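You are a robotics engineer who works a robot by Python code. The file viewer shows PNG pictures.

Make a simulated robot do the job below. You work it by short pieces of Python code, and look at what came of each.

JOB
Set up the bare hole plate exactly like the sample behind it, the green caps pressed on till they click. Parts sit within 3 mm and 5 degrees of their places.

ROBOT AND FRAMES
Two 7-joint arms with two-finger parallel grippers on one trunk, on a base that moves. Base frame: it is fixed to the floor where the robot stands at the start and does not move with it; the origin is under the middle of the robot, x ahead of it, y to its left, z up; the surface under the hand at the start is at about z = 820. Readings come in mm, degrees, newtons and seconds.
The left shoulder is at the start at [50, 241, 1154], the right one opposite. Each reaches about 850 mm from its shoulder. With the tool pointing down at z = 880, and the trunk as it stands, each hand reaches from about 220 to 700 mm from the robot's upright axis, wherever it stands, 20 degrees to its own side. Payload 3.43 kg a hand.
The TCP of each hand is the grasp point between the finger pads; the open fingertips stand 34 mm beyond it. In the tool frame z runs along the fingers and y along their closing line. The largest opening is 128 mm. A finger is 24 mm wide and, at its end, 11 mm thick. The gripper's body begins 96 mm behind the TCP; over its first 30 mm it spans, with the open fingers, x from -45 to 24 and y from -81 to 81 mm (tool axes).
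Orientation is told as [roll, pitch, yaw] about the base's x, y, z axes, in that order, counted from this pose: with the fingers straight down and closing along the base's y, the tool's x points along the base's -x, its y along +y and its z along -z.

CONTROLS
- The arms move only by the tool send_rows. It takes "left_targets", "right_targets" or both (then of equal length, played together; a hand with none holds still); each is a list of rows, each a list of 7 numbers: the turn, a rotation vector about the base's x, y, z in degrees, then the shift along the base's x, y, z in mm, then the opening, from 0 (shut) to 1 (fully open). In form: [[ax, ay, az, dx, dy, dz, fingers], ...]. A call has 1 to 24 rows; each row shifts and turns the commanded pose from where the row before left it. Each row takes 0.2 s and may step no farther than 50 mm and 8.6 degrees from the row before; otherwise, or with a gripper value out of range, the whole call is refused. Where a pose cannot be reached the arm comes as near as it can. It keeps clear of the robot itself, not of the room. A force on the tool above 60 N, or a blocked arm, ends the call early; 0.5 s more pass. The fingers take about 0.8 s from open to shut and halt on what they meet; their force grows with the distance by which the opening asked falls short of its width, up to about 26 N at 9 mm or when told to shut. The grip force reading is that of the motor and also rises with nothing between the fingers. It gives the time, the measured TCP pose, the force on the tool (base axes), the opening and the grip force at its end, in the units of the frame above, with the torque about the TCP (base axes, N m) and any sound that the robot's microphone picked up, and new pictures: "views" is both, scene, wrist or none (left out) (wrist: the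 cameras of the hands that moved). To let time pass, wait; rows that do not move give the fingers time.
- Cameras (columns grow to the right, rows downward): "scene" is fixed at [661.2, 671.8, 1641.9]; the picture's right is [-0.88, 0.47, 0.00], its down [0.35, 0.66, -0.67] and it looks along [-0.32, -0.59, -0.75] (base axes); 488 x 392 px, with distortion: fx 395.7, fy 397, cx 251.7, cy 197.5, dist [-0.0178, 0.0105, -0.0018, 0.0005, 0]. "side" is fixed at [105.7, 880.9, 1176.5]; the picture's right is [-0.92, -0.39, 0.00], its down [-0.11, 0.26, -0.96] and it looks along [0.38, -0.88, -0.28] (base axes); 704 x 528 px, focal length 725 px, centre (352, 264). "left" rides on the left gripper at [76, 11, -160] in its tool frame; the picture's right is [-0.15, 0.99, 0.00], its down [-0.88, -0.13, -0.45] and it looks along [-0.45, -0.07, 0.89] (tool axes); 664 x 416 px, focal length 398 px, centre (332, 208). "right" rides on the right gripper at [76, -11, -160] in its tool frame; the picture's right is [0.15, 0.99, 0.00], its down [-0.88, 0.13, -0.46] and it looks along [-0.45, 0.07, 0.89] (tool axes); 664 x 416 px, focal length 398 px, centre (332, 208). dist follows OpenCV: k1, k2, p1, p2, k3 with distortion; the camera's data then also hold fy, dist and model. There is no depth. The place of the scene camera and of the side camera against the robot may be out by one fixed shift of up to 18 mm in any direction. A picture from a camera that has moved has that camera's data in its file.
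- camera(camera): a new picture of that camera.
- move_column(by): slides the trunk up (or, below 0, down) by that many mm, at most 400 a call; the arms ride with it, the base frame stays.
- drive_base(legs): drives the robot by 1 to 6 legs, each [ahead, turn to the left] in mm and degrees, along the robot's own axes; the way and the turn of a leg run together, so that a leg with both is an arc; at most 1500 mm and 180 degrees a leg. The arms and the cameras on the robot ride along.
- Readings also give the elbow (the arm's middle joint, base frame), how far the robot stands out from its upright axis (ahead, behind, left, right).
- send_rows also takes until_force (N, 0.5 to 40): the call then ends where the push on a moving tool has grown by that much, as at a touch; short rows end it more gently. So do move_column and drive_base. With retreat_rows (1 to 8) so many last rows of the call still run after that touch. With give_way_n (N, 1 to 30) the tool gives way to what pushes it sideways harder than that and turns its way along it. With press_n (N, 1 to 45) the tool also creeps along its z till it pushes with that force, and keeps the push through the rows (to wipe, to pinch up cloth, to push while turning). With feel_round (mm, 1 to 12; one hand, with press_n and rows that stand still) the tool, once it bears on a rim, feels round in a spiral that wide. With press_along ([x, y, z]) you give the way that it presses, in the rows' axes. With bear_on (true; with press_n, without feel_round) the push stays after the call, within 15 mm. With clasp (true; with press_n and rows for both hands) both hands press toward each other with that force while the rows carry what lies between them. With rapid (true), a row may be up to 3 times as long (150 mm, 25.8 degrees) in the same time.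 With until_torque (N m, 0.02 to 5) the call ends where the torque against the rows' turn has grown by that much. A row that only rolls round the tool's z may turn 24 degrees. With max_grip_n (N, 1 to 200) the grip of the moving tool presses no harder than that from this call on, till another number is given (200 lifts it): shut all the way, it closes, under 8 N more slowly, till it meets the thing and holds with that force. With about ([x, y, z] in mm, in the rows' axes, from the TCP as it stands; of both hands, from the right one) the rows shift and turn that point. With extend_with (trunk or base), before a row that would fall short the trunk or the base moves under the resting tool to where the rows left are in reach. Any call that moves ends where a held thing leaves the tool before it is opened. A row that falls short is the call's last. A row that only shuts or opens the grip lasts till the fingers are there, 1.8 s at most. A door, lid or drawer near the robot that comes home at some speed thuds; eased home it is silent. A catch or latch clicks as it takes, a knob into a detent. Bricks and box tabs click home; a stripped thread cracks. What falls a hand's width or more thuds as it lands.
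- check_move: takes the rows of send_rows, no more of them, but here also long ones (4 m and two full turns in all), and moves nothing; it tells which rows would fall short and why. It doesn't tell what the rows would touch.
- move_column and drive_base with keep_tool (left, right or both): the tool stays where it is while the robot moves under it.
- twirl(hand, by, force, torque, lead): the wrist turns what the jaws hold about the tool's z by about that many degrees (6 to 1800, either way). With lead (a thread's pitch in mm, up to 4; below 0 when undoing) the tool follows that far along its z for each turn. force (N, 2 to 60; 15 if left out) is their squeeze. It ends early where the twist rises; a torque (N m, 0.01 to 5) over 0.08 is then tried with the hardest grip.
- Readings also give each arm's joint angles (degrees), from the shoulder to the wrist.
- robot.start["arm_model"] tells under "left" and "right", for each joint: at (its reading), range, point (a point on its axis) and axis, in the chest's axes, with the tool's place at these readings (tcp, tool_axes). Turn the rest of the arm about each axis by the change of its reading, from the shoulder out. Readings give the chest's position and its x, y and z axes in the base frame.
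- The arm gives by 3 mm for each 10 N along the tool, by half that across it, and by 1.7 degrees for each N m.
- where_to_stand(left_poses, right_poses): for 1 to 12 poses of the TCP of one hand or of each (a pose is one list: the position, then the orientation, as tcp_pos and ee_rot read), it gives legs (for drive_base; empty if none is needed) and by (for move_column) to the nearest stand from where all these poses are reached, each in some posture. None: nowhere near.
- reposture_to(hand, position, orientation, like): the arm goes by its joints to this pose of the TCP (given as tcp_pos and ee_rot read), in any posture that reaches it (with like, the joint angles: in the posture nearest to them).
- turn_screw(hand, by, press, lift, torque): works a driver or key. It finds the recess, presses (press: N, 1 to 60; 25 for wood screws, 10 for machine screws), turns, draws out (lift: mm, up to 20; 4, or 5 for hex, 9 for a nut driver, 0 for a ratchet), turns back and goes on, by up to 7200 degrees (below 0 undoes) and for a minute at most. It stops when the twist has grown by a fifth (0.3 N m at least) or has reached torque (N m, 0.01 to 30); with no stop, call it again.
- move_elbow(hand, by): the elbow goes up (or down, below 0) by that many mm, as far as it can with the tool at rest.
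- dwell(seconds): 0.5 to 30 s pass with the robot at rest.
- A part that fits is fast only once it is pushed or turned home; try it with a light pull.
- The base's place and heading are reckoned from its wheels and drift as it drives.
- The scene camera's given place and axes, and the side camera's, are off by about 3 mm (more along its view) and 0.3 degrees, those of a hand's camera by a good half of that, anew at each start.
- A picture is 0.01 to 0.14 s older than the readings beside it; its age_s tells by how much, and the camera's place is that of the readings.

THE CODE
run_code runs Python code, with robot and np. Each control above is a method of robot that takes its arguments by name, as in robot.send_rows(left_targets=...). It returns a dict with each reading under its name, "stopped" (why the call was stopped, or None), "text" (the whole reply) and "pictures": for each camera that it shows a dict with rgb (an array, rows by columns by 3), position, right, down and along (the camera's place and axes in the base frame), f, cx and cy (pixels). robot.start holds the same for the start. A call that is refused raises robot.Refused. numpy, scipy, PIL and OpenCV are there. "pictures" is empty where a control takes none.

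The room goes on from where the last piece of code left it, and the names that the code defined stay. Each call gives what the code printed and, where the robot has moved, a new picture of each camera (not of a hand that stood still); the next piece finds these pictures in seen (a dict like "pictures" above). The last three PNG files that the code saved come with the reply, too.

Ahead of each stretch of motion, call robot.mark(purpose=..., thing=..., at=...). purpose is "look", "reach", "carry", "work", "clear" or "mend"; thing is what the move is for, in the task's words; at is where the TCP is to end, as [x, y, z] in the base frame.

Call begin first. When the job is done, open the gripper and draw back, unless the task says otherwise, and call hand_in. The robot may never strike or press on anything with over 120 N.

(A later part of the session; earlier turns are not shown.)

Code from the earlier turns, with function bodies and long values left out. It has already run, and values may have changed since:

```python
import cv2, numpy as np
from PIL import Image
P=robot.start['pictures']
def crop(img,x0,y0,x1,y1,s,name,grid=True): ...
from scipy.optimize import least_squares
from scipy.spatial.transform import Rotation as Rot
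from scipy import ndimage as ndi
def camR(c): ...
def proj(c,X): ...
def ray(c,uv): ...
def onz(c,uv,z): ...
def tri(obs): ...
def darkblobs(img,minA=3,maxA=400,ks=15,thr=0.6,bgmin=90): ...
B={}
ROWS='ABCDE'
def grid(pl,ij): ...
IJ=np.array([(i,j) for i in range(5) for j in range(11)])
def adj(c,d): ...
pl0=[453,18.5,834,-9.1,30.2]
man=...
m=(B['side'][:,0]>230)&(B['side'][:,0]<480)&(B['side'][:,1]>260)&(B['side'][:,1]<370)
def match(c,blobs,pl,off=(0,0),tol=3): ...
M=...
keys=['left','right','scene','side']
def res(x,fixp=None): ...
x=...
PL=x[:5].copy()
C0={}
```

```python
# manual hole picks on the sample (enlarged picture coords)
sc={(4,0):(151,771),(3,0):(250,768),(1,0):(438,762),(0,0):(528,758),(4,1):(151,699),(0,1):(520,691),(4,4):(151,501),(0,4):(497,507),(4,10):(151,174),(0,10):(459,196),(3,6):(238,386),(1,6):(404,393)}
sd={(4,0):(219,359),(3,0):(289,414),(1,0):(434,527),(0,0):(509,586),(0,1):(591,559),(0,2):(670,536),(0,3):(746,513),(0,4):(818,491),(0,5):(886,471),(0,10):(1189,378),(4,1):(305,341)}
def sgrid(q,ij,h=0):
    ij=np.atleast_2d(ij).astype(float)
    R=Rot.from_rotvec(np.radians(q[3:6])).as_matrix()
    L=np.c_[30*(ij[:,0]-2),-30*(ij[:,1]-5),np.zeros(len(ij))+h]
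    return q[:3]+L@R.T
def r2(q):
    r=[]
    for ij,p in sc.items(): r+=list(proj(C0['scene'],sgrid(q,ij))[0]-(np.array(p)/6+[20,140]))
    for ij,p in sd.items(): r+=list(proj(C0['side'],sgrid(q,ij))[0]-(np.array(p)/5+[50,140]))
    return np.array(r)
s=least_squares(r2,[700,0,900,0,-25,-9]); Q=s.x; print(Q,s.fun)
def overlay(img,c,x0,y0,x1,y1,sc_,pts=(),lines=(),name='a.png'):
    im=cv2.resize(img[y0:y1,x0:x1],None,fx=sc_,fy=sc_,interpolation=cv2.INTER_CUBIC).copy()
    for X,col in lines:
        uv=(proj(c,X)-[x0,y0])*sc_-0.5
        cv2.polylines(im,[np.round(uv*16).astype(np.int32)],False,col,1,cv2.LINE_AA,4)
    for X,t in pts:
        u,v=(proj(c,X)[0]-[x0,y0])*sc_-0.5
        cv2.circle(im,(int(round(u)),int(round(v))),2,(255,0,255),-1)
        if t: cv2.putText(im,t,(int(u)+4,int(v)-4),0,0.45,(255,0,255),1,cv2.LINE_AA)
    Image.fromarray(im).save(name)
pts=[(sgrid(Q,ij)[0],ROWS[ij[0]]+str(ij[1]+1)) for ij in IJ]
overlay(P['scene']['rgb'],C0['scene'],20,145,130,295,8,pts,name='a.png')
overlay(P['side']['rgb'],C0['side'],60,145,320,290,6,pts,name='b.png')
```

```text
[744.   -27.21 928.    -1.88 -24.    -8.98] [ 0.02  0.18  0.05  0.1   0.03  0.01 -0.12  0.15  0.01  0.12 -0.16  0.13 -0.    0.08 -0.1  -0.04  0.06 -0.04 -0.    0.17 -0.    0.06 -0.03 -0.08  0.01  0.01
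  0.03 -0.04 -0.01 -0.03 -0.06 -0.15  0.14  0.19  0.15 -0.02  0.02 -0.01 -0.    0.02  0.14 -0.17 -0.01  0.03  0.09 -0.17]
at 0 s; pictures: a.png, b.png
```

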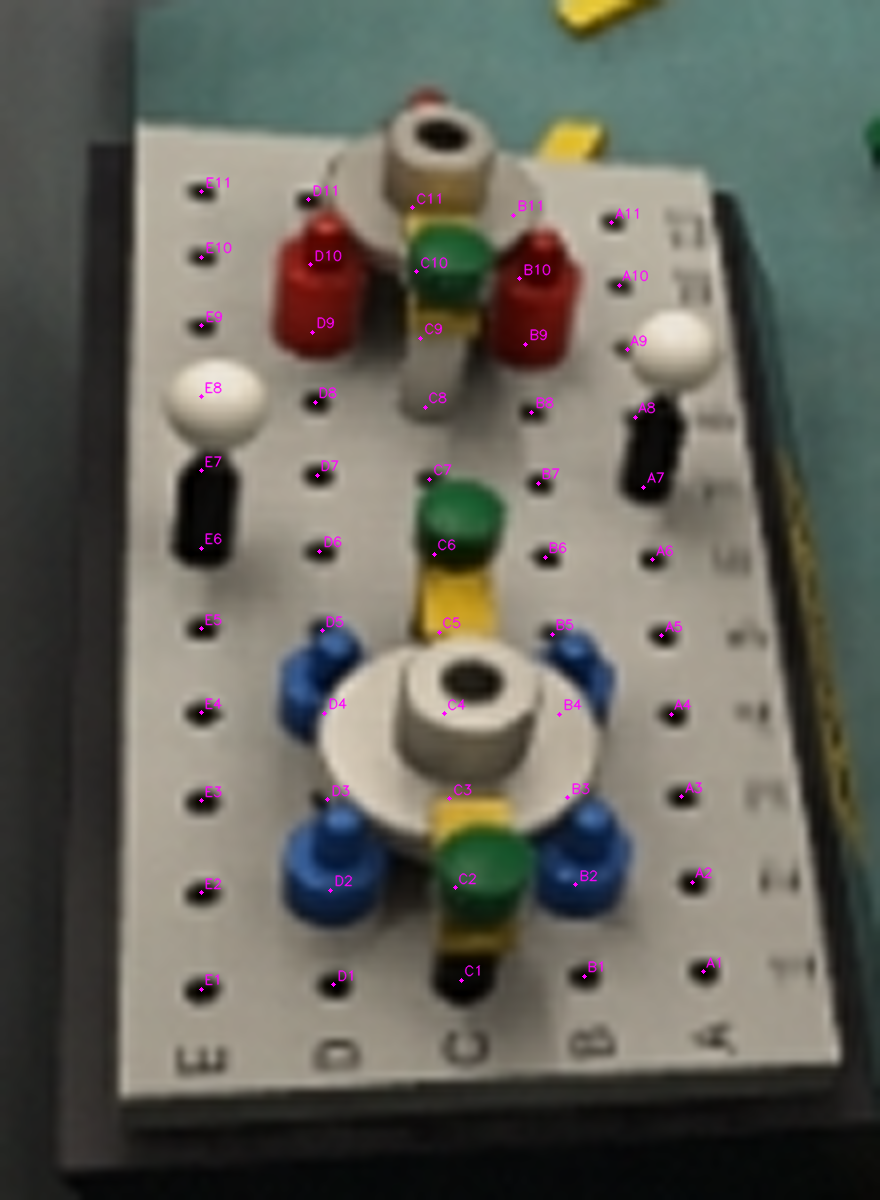

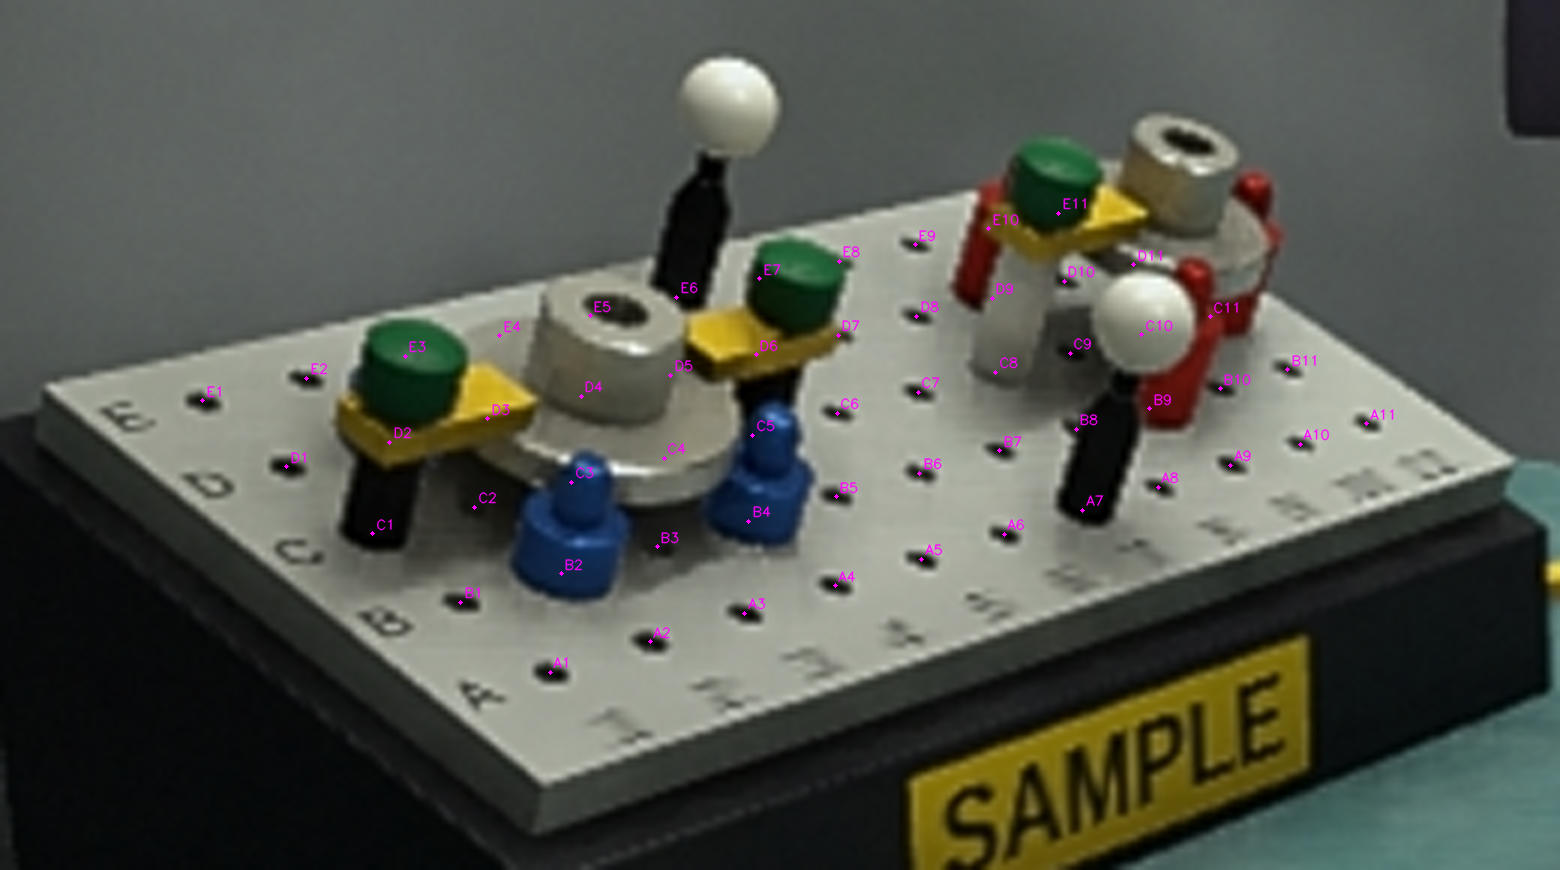

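```python
RS=Rot.from_rotvec(np.radians(Q[3:6])).as_matrix()
def tosample(X):
    L=(X-Q[:3])@RS; return np.array([L[0]/30+2,-L[1]/30+5+1,L[2]]),L
S1=lambda p:(C0['scene'],np.array(p)/8+[20,145]); S2=lambda p:(C0['side'],np.array(p)/6+[60,145])
for n,a,b in [('bigflange hole',(471,681),(615,310)),('smallflange hole',(441,134),(1188,142)),('ballE6',(215,403),(729,106)),('ballA7',(674,350),(1143,321)),
  ('capC1 top',(486,858),(414,343)),('capC5 top',(461,511),(796,262)),('capC8 top',(451,251),(1055,160)),('B2 tip',(590,815),(588,461)),('B4 tip',(574,645),(771,410)),('B9 tip',(545,241),(1194,268)),('C11 tip',(428,100),(1254,181))]:
    X,e=tri([S1(a),S2(b)]); print(n,*tosample(X),e)
print()
# loose parts
T1=lambda p:(C0['scene'],np.array(p)/4+[120,90]); T2=lambda p:(C0['side'],np.array(p)/5+[70,290]); T3=lambda p:(C0['side'],np.array(p)/6+[300,190]); T4=lambda p:(C0['right'],np.array(p)/4+[100,0])
for n,o in [('blue1',[T1((433,1027)),T2((210,465))]),('blue2',[T1((503,893)),T2((627,427))]),('blue3',[T1((642,956)),T2((634,613))]),('blue4',[T1((567,773)),T2((1023,390))]),
 ('red1',[T1((539,979)),T2((407,464))]),('red2',[T1((603,849)),T2((838,424))]),('red3',[T1((470,790)),T2((813,266))]),
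 ('bigfl',[T1((87,847)),T2((337,134))]),('cap1',[T1((279,914)),T2((391,362))]),
 ('trayc1',[T1((412,1102)),T2((70,627))]),('trayc2',[T1((686,1008)),T2((648,852))]),('trayc3',[T1((586,761)),T2((1166,518))]),('trayc4',[T1((331,843)),T2((628,353))]),
 ('smallfl',[T1((128,158)),T3((784,264)),T4((232,431))]),('ball1',[T1((243,153)),T3((936,222)),T4((512,235))]),('ball2',[T1((228,109)),T3((1017,182)),T4((277,158))]),
 ('cap2',[T1((77,371)),T3((211,436)),T4((852,823))]),('cap3',[T1((50,286)),T3((374,357)),T4((561,761))]),
 ('tray2c1',[T1((236,233)),T3((832,431)),T4((616,305))]),('tray2c2',[T1((353,206)),T3((1155,483))]),('greytop',[T1((282,52)),T3((1272,158))]),
 ('strap hole1',[T1((140,586)),T2((975,62))]),
 ]:
    X,e=tri(o); print(n,X,e)
crop(P['scene']['rgb'],70,95,220,200,9,'a.png')
crop(P['left']['rgb'],170,90,540,310,4,'b.png')
```

```text
bigflange hole [ 2.01  3.   48.06] [ 0.15 90.11 48.06] [array([-0.04,  0.1 ]), array([ 0.13, -0.08])]
smallflange hole [ 2.    9.76 62.24] [   0.14 -112.8    62.24] [array([-0.02,  0.05]), array([ 0.06, -0.04])]
ballE6 [ 4.01  6.02 56.3 ] [60.28 -0.63 56.3 ] [array([ 0.02, -0.06]), array([-0.07,  0.05])]
ballA7 [ 0.01  7.   56.88] [-59.81 -30.08  56.88] [array([-0.08,  0.2 ]), array([ 0.27, -0.19])]
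capC1 top [ 2.    0.97 51.15] [  0.09 150.81  51.15] [array([-0.05,  0.14]), array([ 0.18, -0.11])]
capC5 top [ 2.    4.95 50.67] [ 0.11 31.56 50.67] [array([-0.05,  0.14]), array([ 0.18, -0.12])]
capC8 top [ 2.01  7.92 65.24] [  0.17 -57.62  65.24] [array([-0.02,  0.06]), array([ 0.08, -0.06])]
B2 tip [ 1.02  1.98 30.7 ] [-29.47 120.58  30.7 ] [array([ 0.03, -0.09]), array([-0.12,  0.08])]
B4 tip [ 1.02  3.91 31.97] [-29.32  62.55  31.97] [array([-0.  ,  0.01]), array([ 0.01, -0.01])]
B9 tip [ 1.    8.97 44.14] [-29.94 -88.98  44.14] [array([ 0.01, -0.03]), array([-0.04,  0.03])]
C11 tip [ 2.01 11.   44.16] [   0.34 -149.98   44.16] [array([-0.03,  0.08]), array([ 0.11, -0.08])]

blue1 [557.19 392.68 865.87] [array([-0.04,  0.26]), array([ 0.47, -0.26])]
blue2 [494.68 346.93 865.5 ] [array([-0.03,  0.14]), array([ 0.25, -0.16])]
blue3 [449.03 409.98 865.82] [array([-0.04,  0.22]), array([ 0.42, -0.27])]
blue4 [431.8  302.03 865.85] [array([-0.04,  0.13]), array([ 0.25, -0.17])]
red1 [503.16 401.18 880.16] [array([-0.04,  0.26]), array([ 0.49, -0.29])]
red2 [440.81 355.84 879.84] [array([-0.  ,  0.02]), array([ 0.04, -0.02])]
red3 [485.89 293.01 879.85] [array([ 0.01, -0.03]), array([-0.05,  0.03])]
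bigfl [676.09 212.31 852.4 ] [array([ 0.06, -0.22]), array([-0.34,  0.19])]
cap1 [599.1  289.5  837.16] [array([-0.05,  0.24]), array([ 0.41, -0.24])]
trayc1 [578.8  410.31 835.87] [array([-0.05,  0.38]), array([ 0.7 , -0.38])]
trayc2 [434.06 432.42 834.09] [array([ 0.05, -0.37]), array([-0.75,  0.48])]
trayc3 [409.26 285.13 834.42] [array([-0.02,  0.08]), array([ 0.16, -0.11])]
trayc4 [557.05 262.27 834.71] [array([ 0.11, -0.45]), array([-0.77,  0.48])]
smallfl [ 467.43 -332.99  853.39] [array([0.15, 0.12]), array([-0.06, -0.1 ]), array([-0.35,  0.17])]
ball1 [ 399.35 -249.76  891.07] [array([0.06, 0.05]), array([ 0.02, -0.05]), array([-0.14,  0.16])]
ball2 [ 390.41 -304.03  891.7 ] [array([0.01, 0.11]), array([ 0.2 , -0.12]), array([-0.07,  0.26])]
cap2 [ 570.88 -148.58  836.65] [array([-0.03, -0.2 ]), array([0.24, 0.44]), array([0.21, 0.53])]
cap3 [ 562.05 -241.82  836.57] [array([-0.07, -0.23]), array([-0.04,  0.3 ]), array([0.25, 0.06])]
tray2c1 [ 421.16 -233.2   834.01] [array([-0.39,  0.24]), array([ 0.42, -0.35]), array([ 0.38, -0.66])]
tray2c2 [ 328.83 -220.18  833.53] [array([-0.06,  0.14]), array([ 0.23, -0.19])]
greytop [ 327.47 -348.5   895.07] [array([-0.05,  0.09]), array([ 0.15, -0.13])]
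strap hole1 [592.53  42.89 828.29] [array([-0.03,  0.1 ]), array([ 0.15, -0.11])]
at 0 s; pictures: a.png, b.png
```

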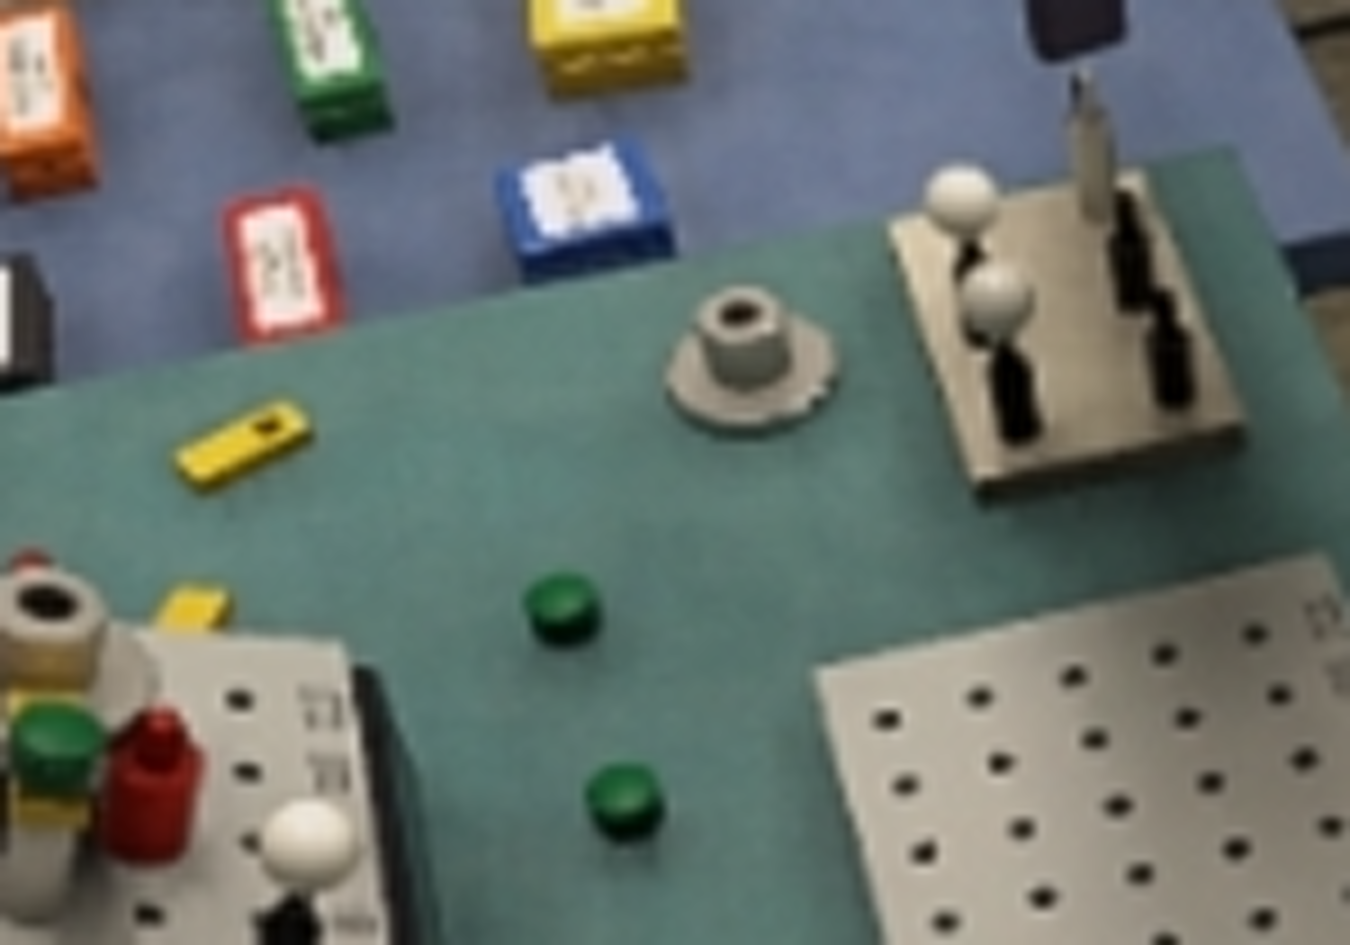

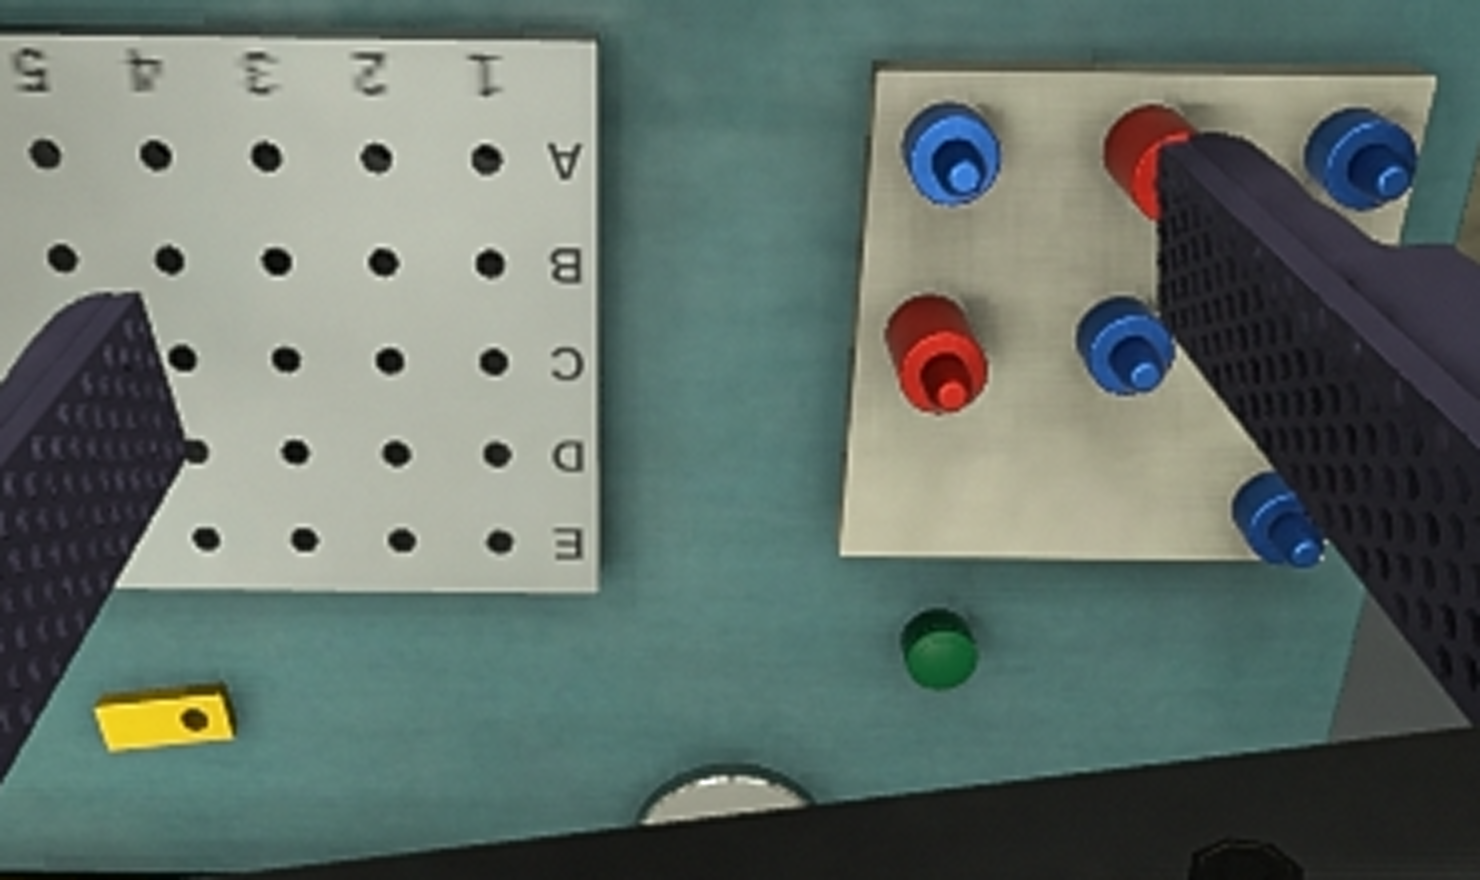

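```python
def circ(c,r,R=np.eye(3),n=48):
    t=np.linspace(0,2*np.pi,n+1)
    return np.array(c)+np.c_[r*np.cos(t),r*np.sin(t),0*t]@R.T
def stack(base,prof,R=np.eye(3),col=(255,0,255)):
    return [(circ(np.array(base)+R@np.array([0,0,h]),d/2,R),col) for h,d in prof]
ZT=835.5
sup={'blue1':(557.2,392.7),'blue2':(494.7,346.9),'blue3':(449,410),'blue4':(431.8,302),'red1':(503.2,401.2),'red2':(440.8,355.8),'red3':(485.9,293)}
L=[]
for k,p in sup.items():
    h=16 if k[0]=='b' else 30
    L+=stack([*p,ZT],[(0,24),(h,24),(h,12),(h+10,12),(h+15,7)],col=(255,255,0))
L+=stack([676.1,212.3,821.5],[(0,70),(8,70),(8,34),(31,34),(31,14)],col=(255,255,0))
L+=stack([599.1,289.5,821.5],[(0,22),(15,22)],col=(255,255,0))
overlay(P['side']['rgb'],C0['side'],90,305,300,460,7,lines=L,name='a.png')
overlay(P['left']['rgb'],C0['left'],370,100,540,310,6,lines=L,name='b.png')
L=[]
L+=stack([467.4,-333,821.5],[(0,60),(8,60),(8,30),(31,30),(31,14)],col=(255,255,0))
for p in [(399.35,-249.8),(390.4,-304)]: L+=stack([*p,ZT],[(0,14),(32,14),(56,24)],col=(255,255,0))
for p in [(345.5,-240),(336.5,-294.2)]: L+=stack([*p,ZT],[(0,16),(27,16),(45,7)],col=(255,255,0))
L+=stack([327.5,-348.5,ZT],[(0,16),(41,16),(59,7)],col=(255,255,0))
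overlay(P['side']['rgb'],C0['side'],405,205,535,280,11,lines=L,name='c.png')
for n,p in [('right strap corners',[(339,1006),(374,976),(470,1053),(435,1082),(427,1049)])]:
    print(onz(C0['right'],np.array(p)/4+[100,0],829))
print(onz(C0['left'],np.array([(95,712),(218,702),(235,738),(110,751),(195,720)])/4+[170,90],829))
print(onz(C0['scene'],np.array([(175,455),(288,402),(313,428),(203,483),(267,427),(183,590),(232,590)])/9+[70,95],829))
```

```text
[[ 670.68 -315.49  829.  ]
 [ 656.5  -303.39  829.  ]
 [ 683.84 -270.29  829.  ]
 [ 698.25 -282.37  829.  ]
 [ 684.36 -285.26  829.  ]]
[[584.05  12.24 829.  ]
 [586.08  53.62 829.  ]
 [601.11  55.32 829.  ]
 [600.2   12.39 829.  ]
 [592.02  44.12 829.  ]]
[[ 657.67 -382.26  829.  ]
 [ 616.38 -391.68  829.  ]
 [ 612.19 -373.79  829.  ]
 [ 652.57 -363.19  829.  ]
 [ 626.12 -381.88  829.  ]
 [ 670.96 -312.96  829.  ]
 [ 656.62 -305.26  829.  ]]
at 0 s; pictures: a.png, b.png, c.png
```

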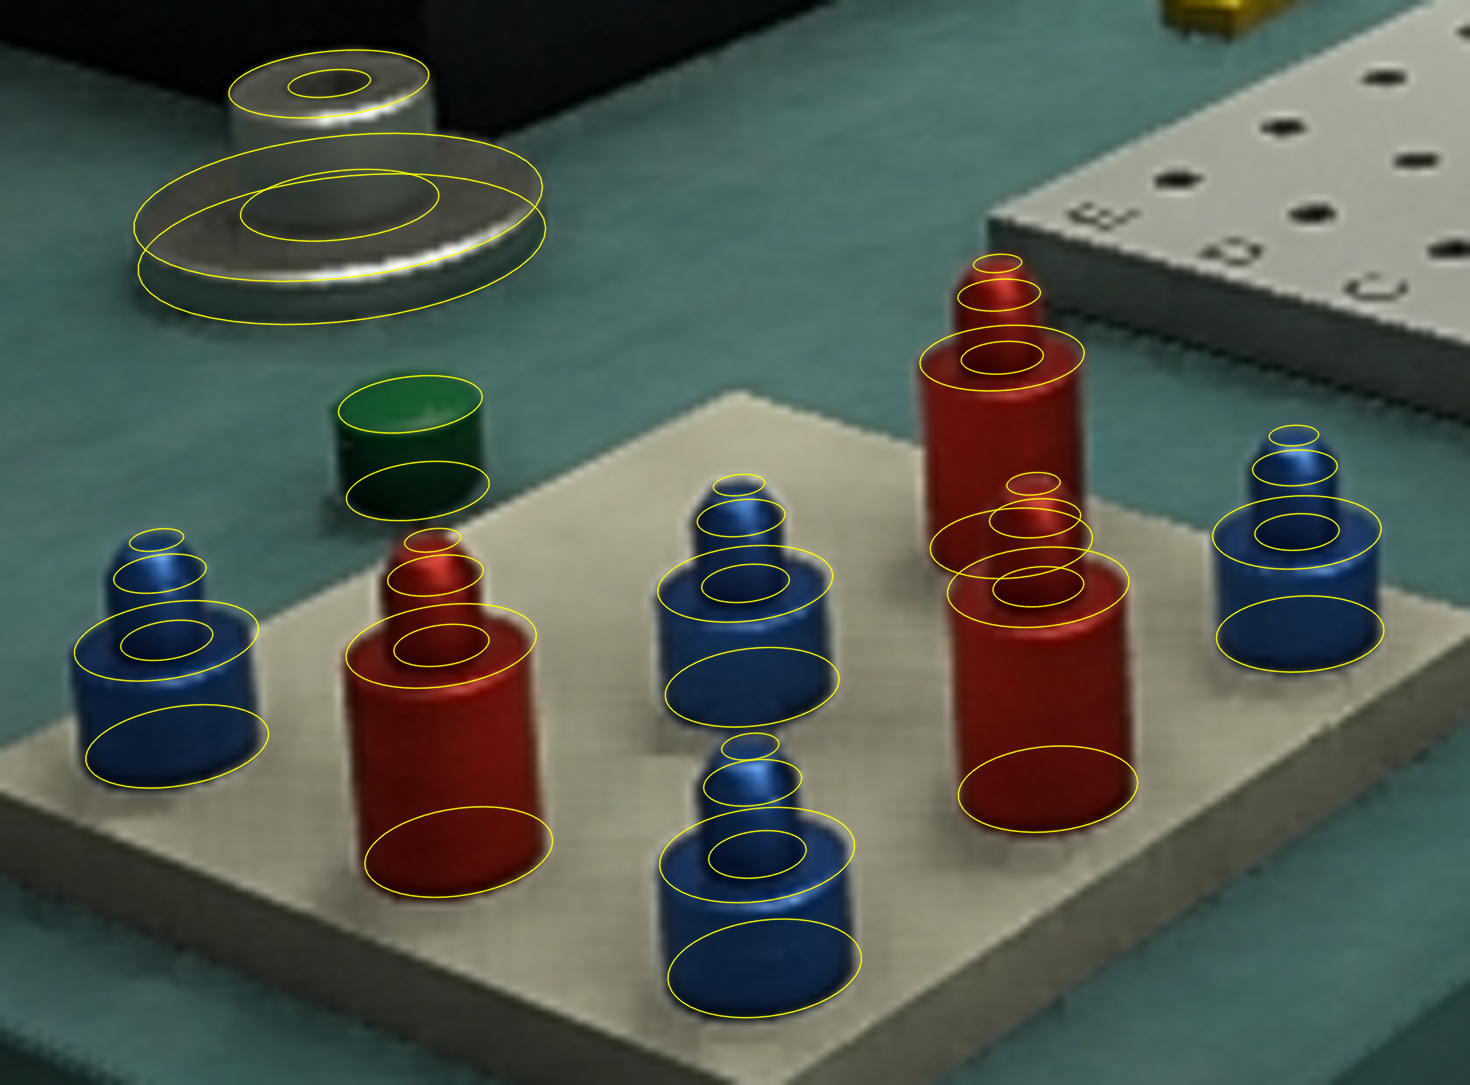

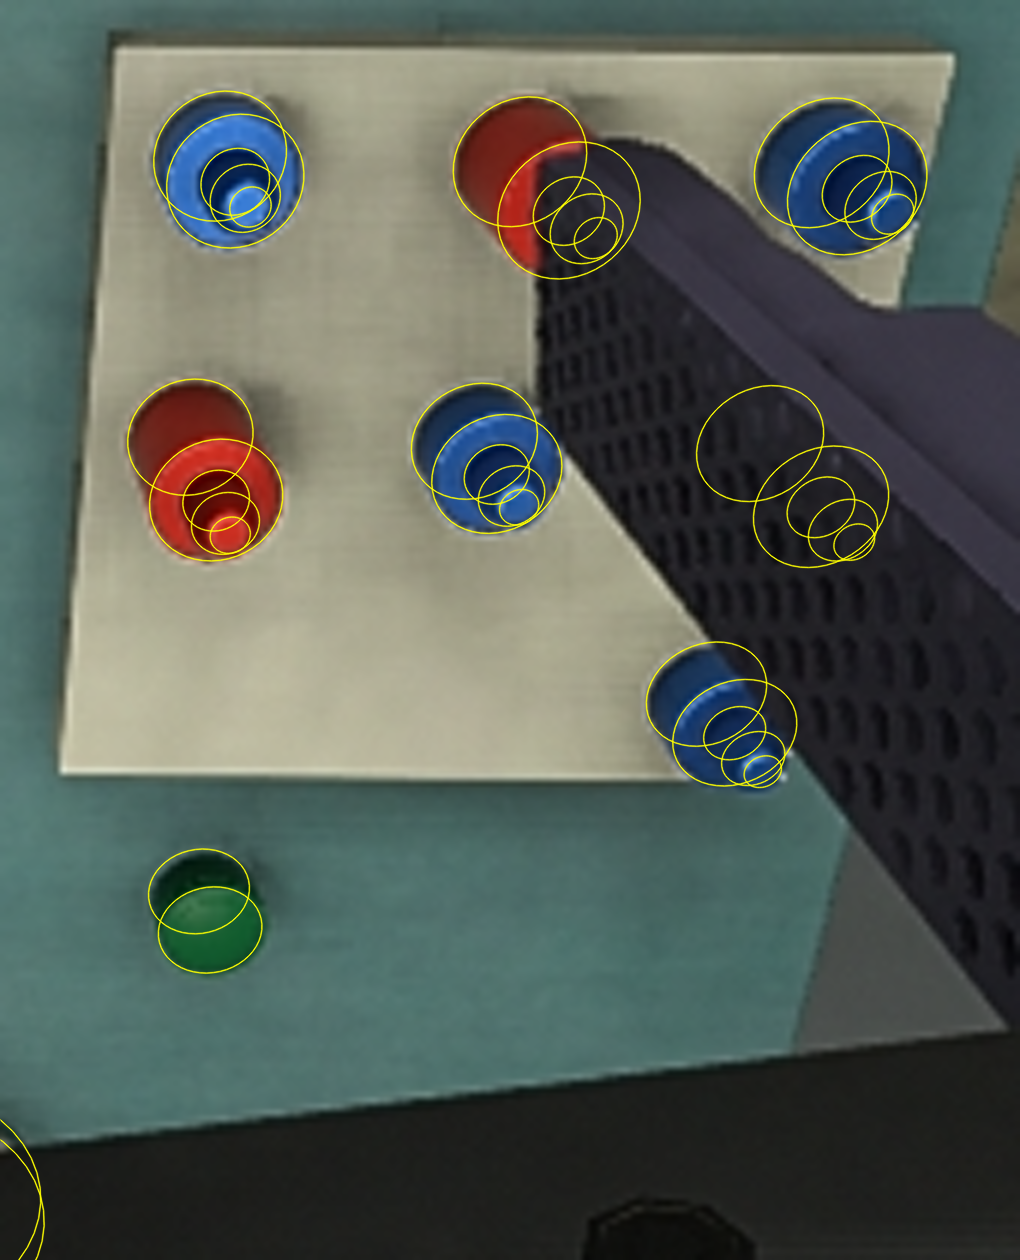

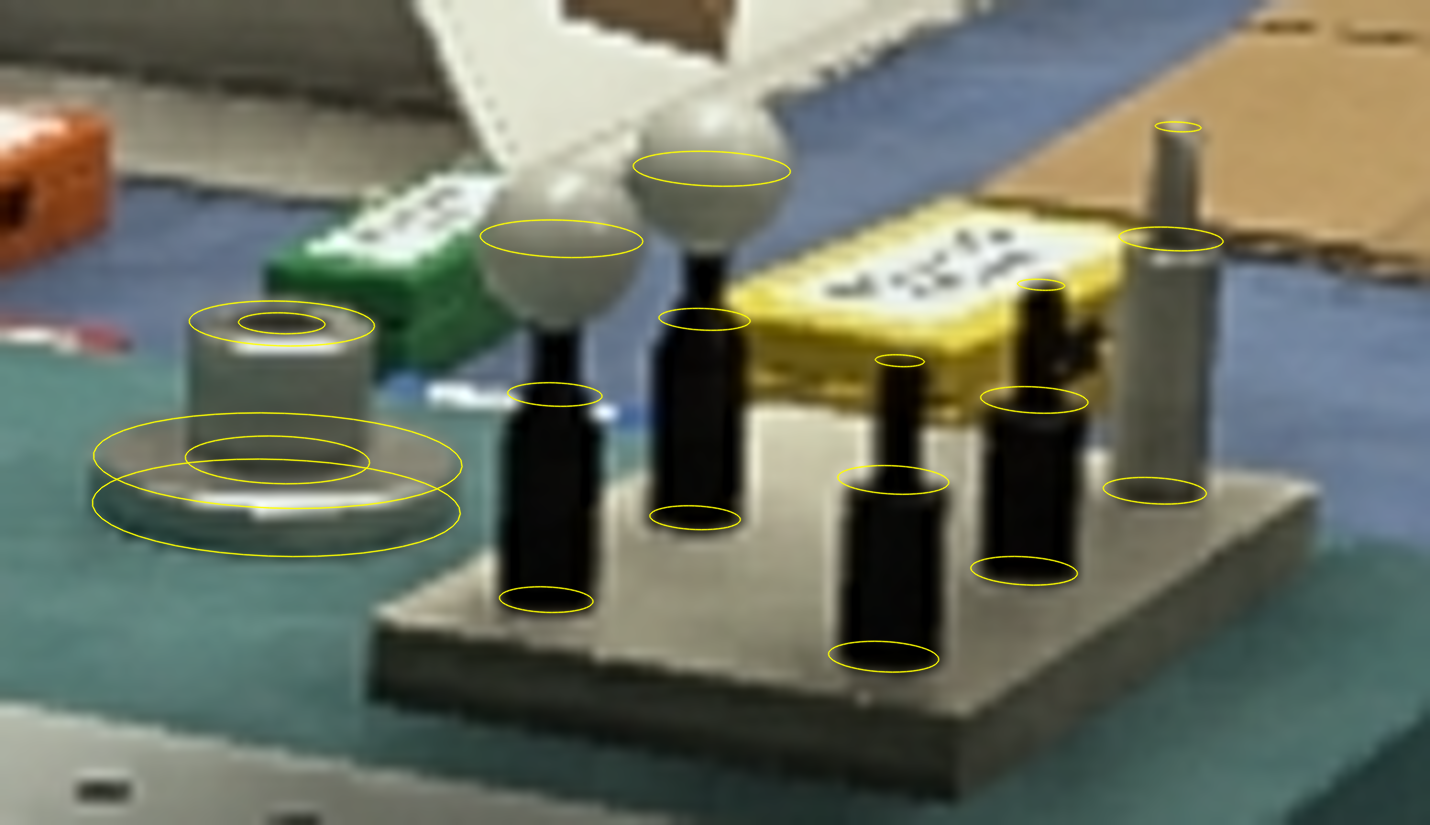

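```python
def H(name,pl=None):
    return grid(PL if pl is None else pl,[(ROWS.index(name[0]),float(name[1:])-1)])[0]
for n in ['B2','D2','B4','D4','B9','D9','C11','C1','C5','C8','E6','A7','C3','C9.75']: print(n,H(n))
LP=[[557,393,873,0,0,-9],[449,410,873,0,0,-9],[432,302,873,0,0,-9],[676,212,868,0,0,-9],[676,212,930,0,0,-9],[592,38,857,0,0,90],[*H('C11')[:2],880,0,0,-9],[*H('B9')[:2],880,0,0,-9],[*H('C1')[:2],900,0,0,81],[599,290,858,0,0,0],[*H('B2')[:2],873,0,0,-9]]
RP=[[328,-348,890,0,0,-9],[345,-240,880,0,0,-9],[345,-240,960,0,0,-9],[467,-333,868,0,0,-9],[681,-289,857,0,0,-131],[681,-289,920,0,0,-131],[631,-381,857,0,0,-165],[*H('C1')[:2],880,0,0,-9],[*H('C5')[:2],900,0,0,-99],[*H('C8')[:2],900,0,0,-99],[*H('A7')[:2],880,0,0,-9]]
r=robot.where_to_stand(left_poses=LP,right_poses=RP); print(r['text'])
r=robot.where_to_stand(left_poses=LP); print(r['text'])
r=robot.where_to_stand(right_poses=RP); print(r['text'])
r=robot.check_move(left_targets=[[0,0,-9,676-378.5,212-228.4,868-1101.6,0.4]],right_targets=[[0,0,-131,681-413.8,-289+148.8,857-1132,0.4]]);print(r['text'])
Image.fromarray(cv2.resize(P['scene']['rgb'],None,fx=3,fy=3,interpolation=cv2.INTER_CUBIC)).save('a.png')
print(onz(C0['scene'],[(312,351),(207,111)],821.5))
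```

```text
B2 [442.16 143.15 836.63]
D2 [501.4  133.66 836.63]
B4 [432.67  83.91 836.63]
D4 [491.91  74.42 836.63]
B9 [408.93 -64.2  836.63]
D9 [468.18 -73.69 836.63]
C11 [ 429.06 -128.19  836.63]
C1 [476.53 168.03 836.63]
C5 [457.54  49.54 836.63]
C8 [443.3  -39.33 836.63]
E6 [512.04  10.43 836.63]
A7 [388.8   -0.21 836.63]
C3 [467.03 108.78 836.63]
C9.75 [434.99 -91.16 836.63]
legs: None
by: None
legs: [[150.0, 0.0]]
by: 0.0
legs: [[0.0, 45.0], [106.1, 0.0], [0.0, -15.0]]
by: -200.0
left hand would fall short: row 1 (row 1: joint 7 at its end (1 is at the shoulder); short by 26.0 mm and 1.0 degrees; no clear posture reaches the last pose from here; it does with the base 100.0 mm ahead and 0.0 to the left; it does with the tool turned by [-2.0, -15.0, 0.0] degrees about the base axes; with extend_with the robot looks for a place from which the rows are in reach)
right hand would fall short: row 1 (row 1: the arm is stretched; short by 33.0 mm and 10.0 degrees; no clear posture reaches the last pose from here; it does with the base 100.0 mm ahead and 0.0 to the left; it does with the tool turned by [2.0, -30.0, 0.0] degrees about the base axes; with extend_with the robot looks for a place from which the rows are in reach)
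[[ 404.06  465.    821.5 ]
 [ 262.49 -381.29  821.5 ]]
at 0 s; pictures: scene, side, a.png
```

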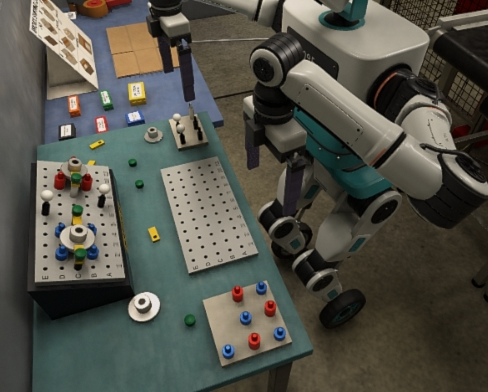

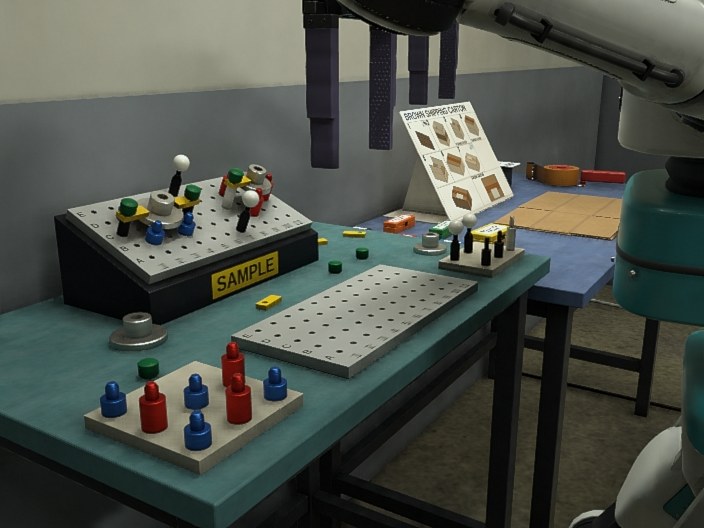

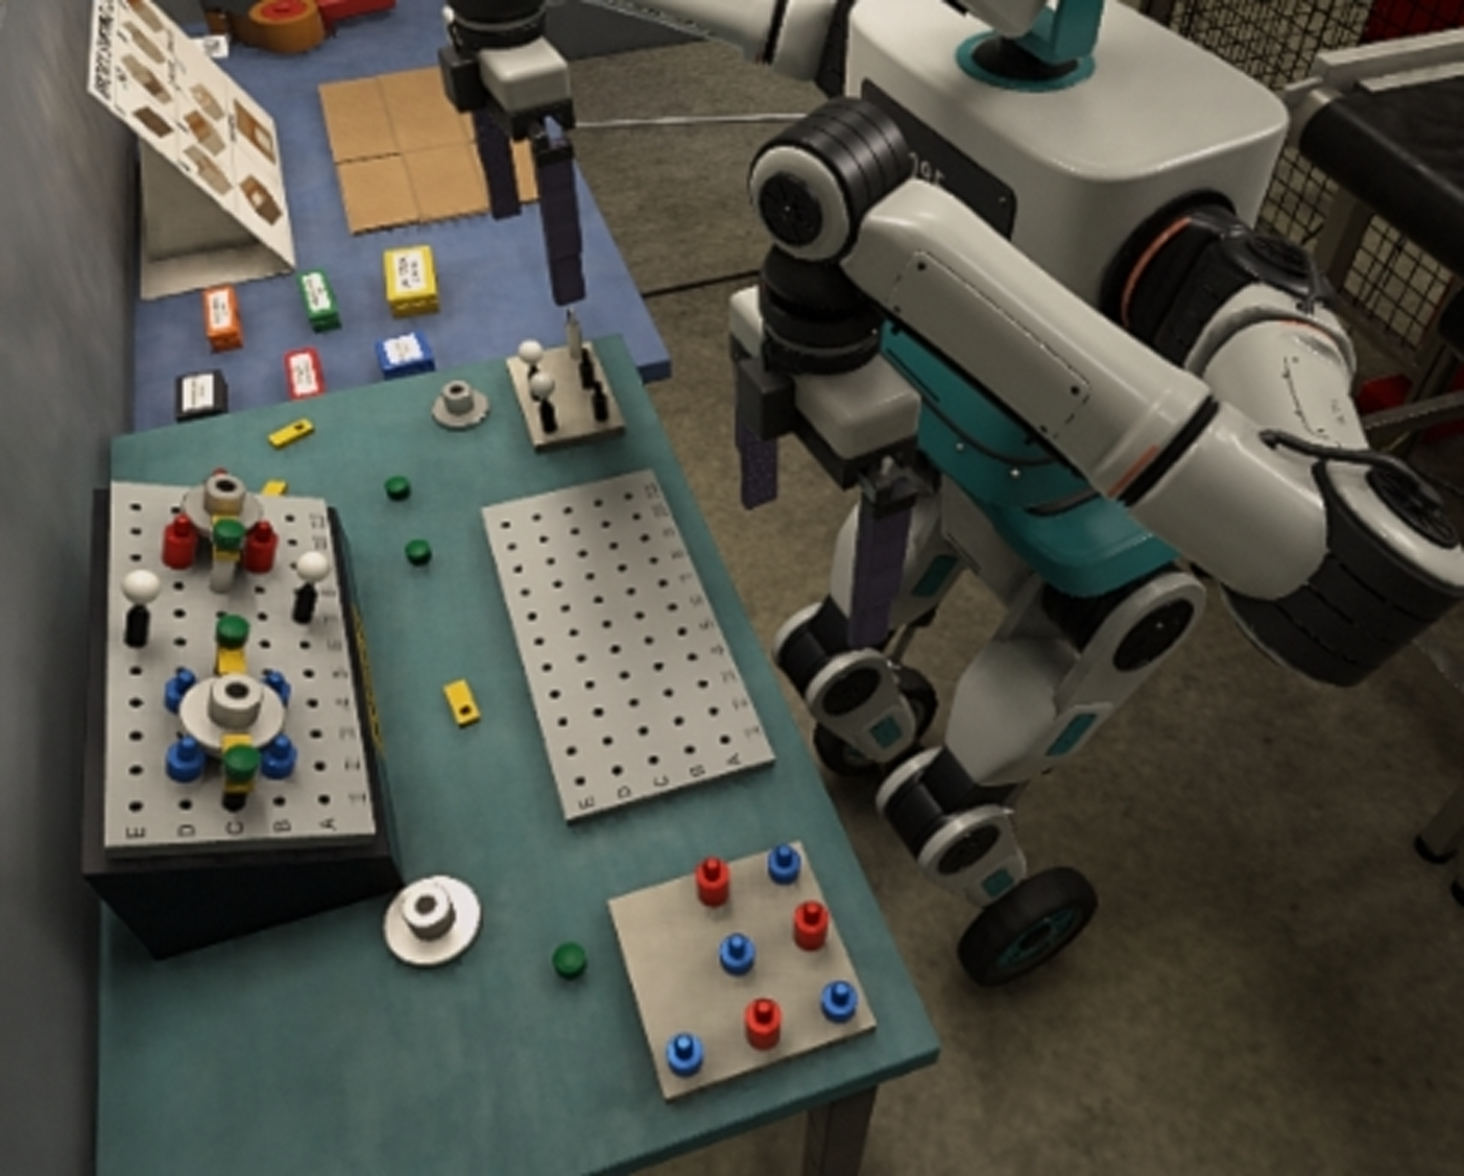

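```python
AM=robot.start['arm_model']
R0=np.diag([-1.,1,-1])
def toolR(rpy): return Rot.from_euler('xyz',rpy,degrees=True).as_matrix()@R0
def fk(h,q,full=False):
    m=AM[h]; R=np.eye(3); t=np.zeros(3); pts=[]
    for i in range(7):
        a=np.array(m['axis'][i]); a/=np.linalg.norm(a); p=np.array(m['point'][i])
        pts.append(R@p+t)
        Ri=Rot.from_rotvec(a*np.radians(q[i]-m['at'][i])).as_matrix()
        t=R@(p-Ri@p)+t; R=R@Ri
    T=R@np.array(m['tcp'])+t; Rt=R@np.array(m['tool_axes']).T
    return (T,Rt,pts) if full else (T,Rt)
def ik(h,pos,yaw,chest,q0=None,w=0.02):
    m=AM[h]; rg=np.array(m['range']); q0=np.array(m['at'] if q0 is None else q0,float)
    q0=np.clip(q0,rg[:,0]+1.01,rg[:,1]-1.01)
    Rd=toolR([0,0,yaw])
    def f(q):
        T,R=fk(h,q)
        return np.r_[T+chest-pos,5*np.degrees(Rot.from_matrix(R@Rd.T).as_rotvec()),w*(q-q0)*[1,1,1,1,1,1,0.2]]
    s=least_squares(f,q0,bounds=(rg[:,0]+1,rg[:,1]-1))
    return s.x,np.linalg.norm(s.fun[:6])
import time;t=time.time()
for dx,dz in [(0,0),(70,0),(90,0),(90,-60)]:
    ch=np.array([dx,0,1153.3+dz]); print('---',dx,dz)
    for h,lst in [('left',[('bigfl',676,212,870,30),('bigfl up',676,212,920,30),('blue3',449,410,874,-9),('blue1',557,393,874,-9),('C11',429,-128,885,-9),('D2',501,134,874,-9),('strap1',592,38,857,90),('C1s',476,168,900,81)]),
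                  ('right',[('grey',328,-348,890,-9),('blk',345,-240,880,-9),('blkup',345,-240,970,-9),('strap2',681,-289,857,-131),('strap2',681,-289,920,-131),('strap3',631,-381,857,-165),('strap3',631,-381,857,15),('C1',476,168,880,-9),('C5s',457,50,900,-99),('C5s',457,50,900,81),('C8s',443,-39,910,-99)])]:
        for n,x,y,z,yaw in lst:
            q0=np.array(AM[h]['at']); q0[6]+=yaw if h=='left' else -yaw
            q,e=ik(h,np.array([x,y,z]),yaw,ch,q0); print(h,n,yaw,np.round(q),round(e,1))
print(time.time()-t)
```

```text
--- 0 0
left bigfl 30 [  86.    1.  -95.    8.  -85.   84. -143.] 13.3
left bigfl up 30 [  91.    1.  -95.    8.  -85.   88. -143.] 11.9
left blue3 -9 [  87.   70.  -95.   97.  -92.   83. -162.] 0.0
left blue1 -9 [  87.   50.  -93.   67.  -90.   84. -171.] 1.4
left C11 -9 [  89.  -11.  -95.   67.  -89.   85. -110.] 0.0
left D2 -9 [  87.   30.  -93.   88.  -93.   85. -130.] 0.0
left strap1 90 [ 86.   1. -96.  43. -89.  83. -47.] 0.0
left C1s 81 [ 89.  38. -92.  97. -91.  88. -39.] 0.0
right grey -9 [  84.   84.  -90.  129.  -94.   86. -126.] 0.0
right blk -9 [  80.   63.  -87.  129.  -97.   88. -104.] 0.0
right blkup -9 [  90.   62.  -78.  129.  -83.   99. -104.] 0.0
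right strap2 -131 [ 84.   8. -89.   8. -91.  82. -49.] 18.9
right strap2 -131 [ 90.   8. -89.   8. -91.  88. -49.] 16.6
right strap3 -165 [ 84.  28. -88.  29. -92.  85. -14.] 0.0
right strap3 15 [  89.   39. -100.   58.  -90.   77. -171.] 47.4
right C1 -9 [  85.  -22.  -90.   44.  -95.   87. -105.] 8.6
right C5s -99 [ 87.   2. -89.  78. -94.  90.  -6.] 0.0
right C5s 81 [  95.    4.  -99.   89.  -90.   81. -171.] 44.4
right C8s -99 [ 86.  19. -86.  95. -94.  93.  -5.] 0.0
--- 70 0
left bigfl 30 [  87.   24.  -94.   55.  -89.   84. -119.] 0.0
left bigfl up 30 [  92.   25.  -93.   56.  -88.   89. -118.] 0.0
left blue3 -9 [  89.   82.  -97.  112.  -93.   83. -158.] 0.0
left blue1 -9 [  87.   62.  -94.   89.  -91.   84. -163.] 0.0
left C11 -9 [ 89.  -9. -95.  83. -91.  85. -96.] 0.0
left D2 -9 [  86.   36.  -93.  106.  -94.   86. -119.] 0.0
left strap1 90 [ 86.  12. -95.  72. -92.  83. -30.] 0.0
left C1s 81 [ 89.  44. -92. 114. -92.  88. -29.] 0.0
right grey -9 [  86.   96.  -93.  142.  -96.   85. -124.] 0.0
right blk -9 [ 79.  69. -89. 143. -99.  88. -97.] 2.8
right blkup -9 [ 91.  68. -77. 143. -78.  98. -95.] 0.4
right strap2 -131 [ 83.  30. -87.  52. -94.  85. -27.] 0.0
right strap2 -131 [ 89.  31. -86.  53. -93.  92. -27.] 0.0
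right strap3 -165 [ 81.  48. -86.  66. -94.  85.   3.] 0.0
right strap3 15 [  88.   49.  -98.   71.  -90.   80. -171.] 14.9
right C1 -9 [ 86. -18. -92.  62. -93.  87. -90.] 0.0
right C5s -99 [ 86.   5. -89.  94. -94.  91.   8.] 0.0
right C5s 81 [  91.    5.  -94.   95.  -90.   86. -171.] 3.8
right C8s -99 [ 85.  22. -86. 110. -94.  93.   7.] 0.0
--- 90 0
left bigfl 30 [  87.   28.  -94.   64.  -90.   84. -114.] 0.0
left bigfl up 30 [  92.   29.  -92.   65.  -88.   89. -114.] 0.0
left blue3 -9 [  89.   85.  -97.  117.  -94.   83. -157.] 0.0
left blue1 -9 [  87.   66.  -94.   94.  -92.   83. -161.] 0.0
left C11 -9 [ 89.  -9. -95.  87. -91.  85. -93.] 0.0
left D2 -9 [  86.   38.  -93.  111.  -95.   86. -116.] 0.0
left strap1 90 [ 86.  14. -95.  78. -93.  83. -26.] 0.0
left C1s 81 [ 88.  46. -92. 119. -92.  88. -26.] 0.0
right grey -9 [  86.   99.  -94.  143.  -95.   85. -126.] 10.6
right blk -9 [ 78.  69. -88. 143. -98.  89. -97.] 18.0
right blkup -9 [ 91.  68. -76. 143. -76.  99. -95.] 15.6
right strap2 -131 [ 82.  35. -87.  61. -95.  86. -23.] 0.0
right strap2 -131 [ 88.  36. -86.  62. -93.  92. -22.] 0.0
right strap3 -165 [ 81.  52. -86.  73. -95.  85.   6.] 0.0
right strap3 15 [  87.   52.  -97.   75.  -90.   81. -171.] 6.8
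right C1 -9 [ 85. -18. -92.  67. -94.  88. -86.] 0.0
right C5s -99 [ 86.   5. -89.  98. -94.  92.  11.] 0.0
right C5s 81 [  86.    5.  -89.   98.  -94.   92. -169.] 0.0
right C8s -99 [ 85.  22. -86. 114. -94.  94.  11.] 0.0
--- 90 -60
left bigfl 30 [  92.   29.  -92.   65.  -88.   90. -114.] 0.0
left bigfl up 30 [  97.   28.  -91.   63.  -85.   95. -115.] 0.0
left blue3 -9 [  95.   86.  -92.  117.  -88.   93. -158.] 0.0
left blue1 -9 [  93.   66.  -91.   94.  -89.   92. -161.] 0.0
left C11 -9 [ 96.  -9. -90.  87. -84.  89. -93.] 0.0
left D2 -9 [  92.   38.  -89.  111.  -88.   91. -116.] 0.0
left strap1 90 [ 91.  15. -92.  79. -88.  89. -25.] 0.0
left C1s 81 [ 95.  46. -87. 118. -84.  94. -26.] 0.0
right grey -9 [  95.   98.  -86.  143.  -82.   96. -126.] 10.0
right blk -9 [ 86.  69. -80. 143. -83.  96. -96.] 19.7
right blkup -9 [ 99.  67. -69. 143. -64. 105. -92.] 0.0
right strap2 -131 [ 88.  36. -86.  62. -93.  92. -22.] 0.0
right strap2 -131 [ 94.  35. -84.  61. -91.  98. -23.] 0.0
right strap3 -165 [ 86.  52. -84.  74. -93.  92.   7.] 0.0
right strap3 15 [  91.   53.  -91.   76.  -90.   89. -171.] 6.3
right C1 -9 [ 92. -18. -88.  67. -89.  92. -86.] 0.0
right C5s -99 [ 92.   5. -84.  97. -88.  96.  12.] 0.0
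right C5s 81 [  92.    5.  -84.   97.  -88.   96. -168.] 0.0
right C8s -99 [ 91.  21. -81. 113. -85.  98.  11.] 0.0
8.55417275428772
at 0 s; pictures: none, as the robot has not moved
```

```python
im=(255*(P['side']['rgb']/255.)**0.6).astype(np.uint8)
crop(im,300,150,704,528,3,'a.png')
im=(255*(P['left']['rgb']/255.)**0.6).astype(np.uint8)
crop(im,0,0,664,120,2,'b.png')
for z in (100,200,300,400,500): print(z,onz(C0['scene'],np.array([(775,640),(880,800),(960,940),(815,750)])/3,z).round()[:,:2].tolist())
for y in (100,150,200,250): 
    d=ray(C0['side'],[(570,525),(617,300),(620,100)]); print(y,(C0['side']['position']+d*((y-C0['side']['position'][1])/d[:,1])[:,None]).round().tolist())
```

```text
100 [[31.0, -420.0], [42.0, -75.0], [64.0, 166.0], [83.0, -199.0]]
200 [[72.0, -349.0], [82.0, -26.0], [103.0, 199.0], [120.0, -142.0]]
300 [[113.0, -278.0], [122.0, 23.0], [141.0, 232.0], [158.0, -85.0]]
400 [[154.0, -206.0], [162.0, 71.0], [180.0, 265.0], [195.0, -28.0]]
500 [[194.0, -135.0], [202.0, 120.0], [219.0, 299.0], [232.0, 29.0]]
100 [[153.0, 100.0, 628.0], [128.0, 100.0, 914.0], [146.0, 100.0, 1122.0]]
150 [[149.0, 150.0, 663.0], [126.0, 150.0, 931.0], [143.0, 150.0, 1125.0]]
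200 [[146.0, 200.0, 697.0], [124.0, 200.0, 947.0], [140.0, 200.0, 1128.0]]
250 [[143.0, 250.0, 732.0], [123.0, 250.0, 963.0], [137.0, 250.0, 1131.0]]
at 0 s; pictures: a.png, b.png
```

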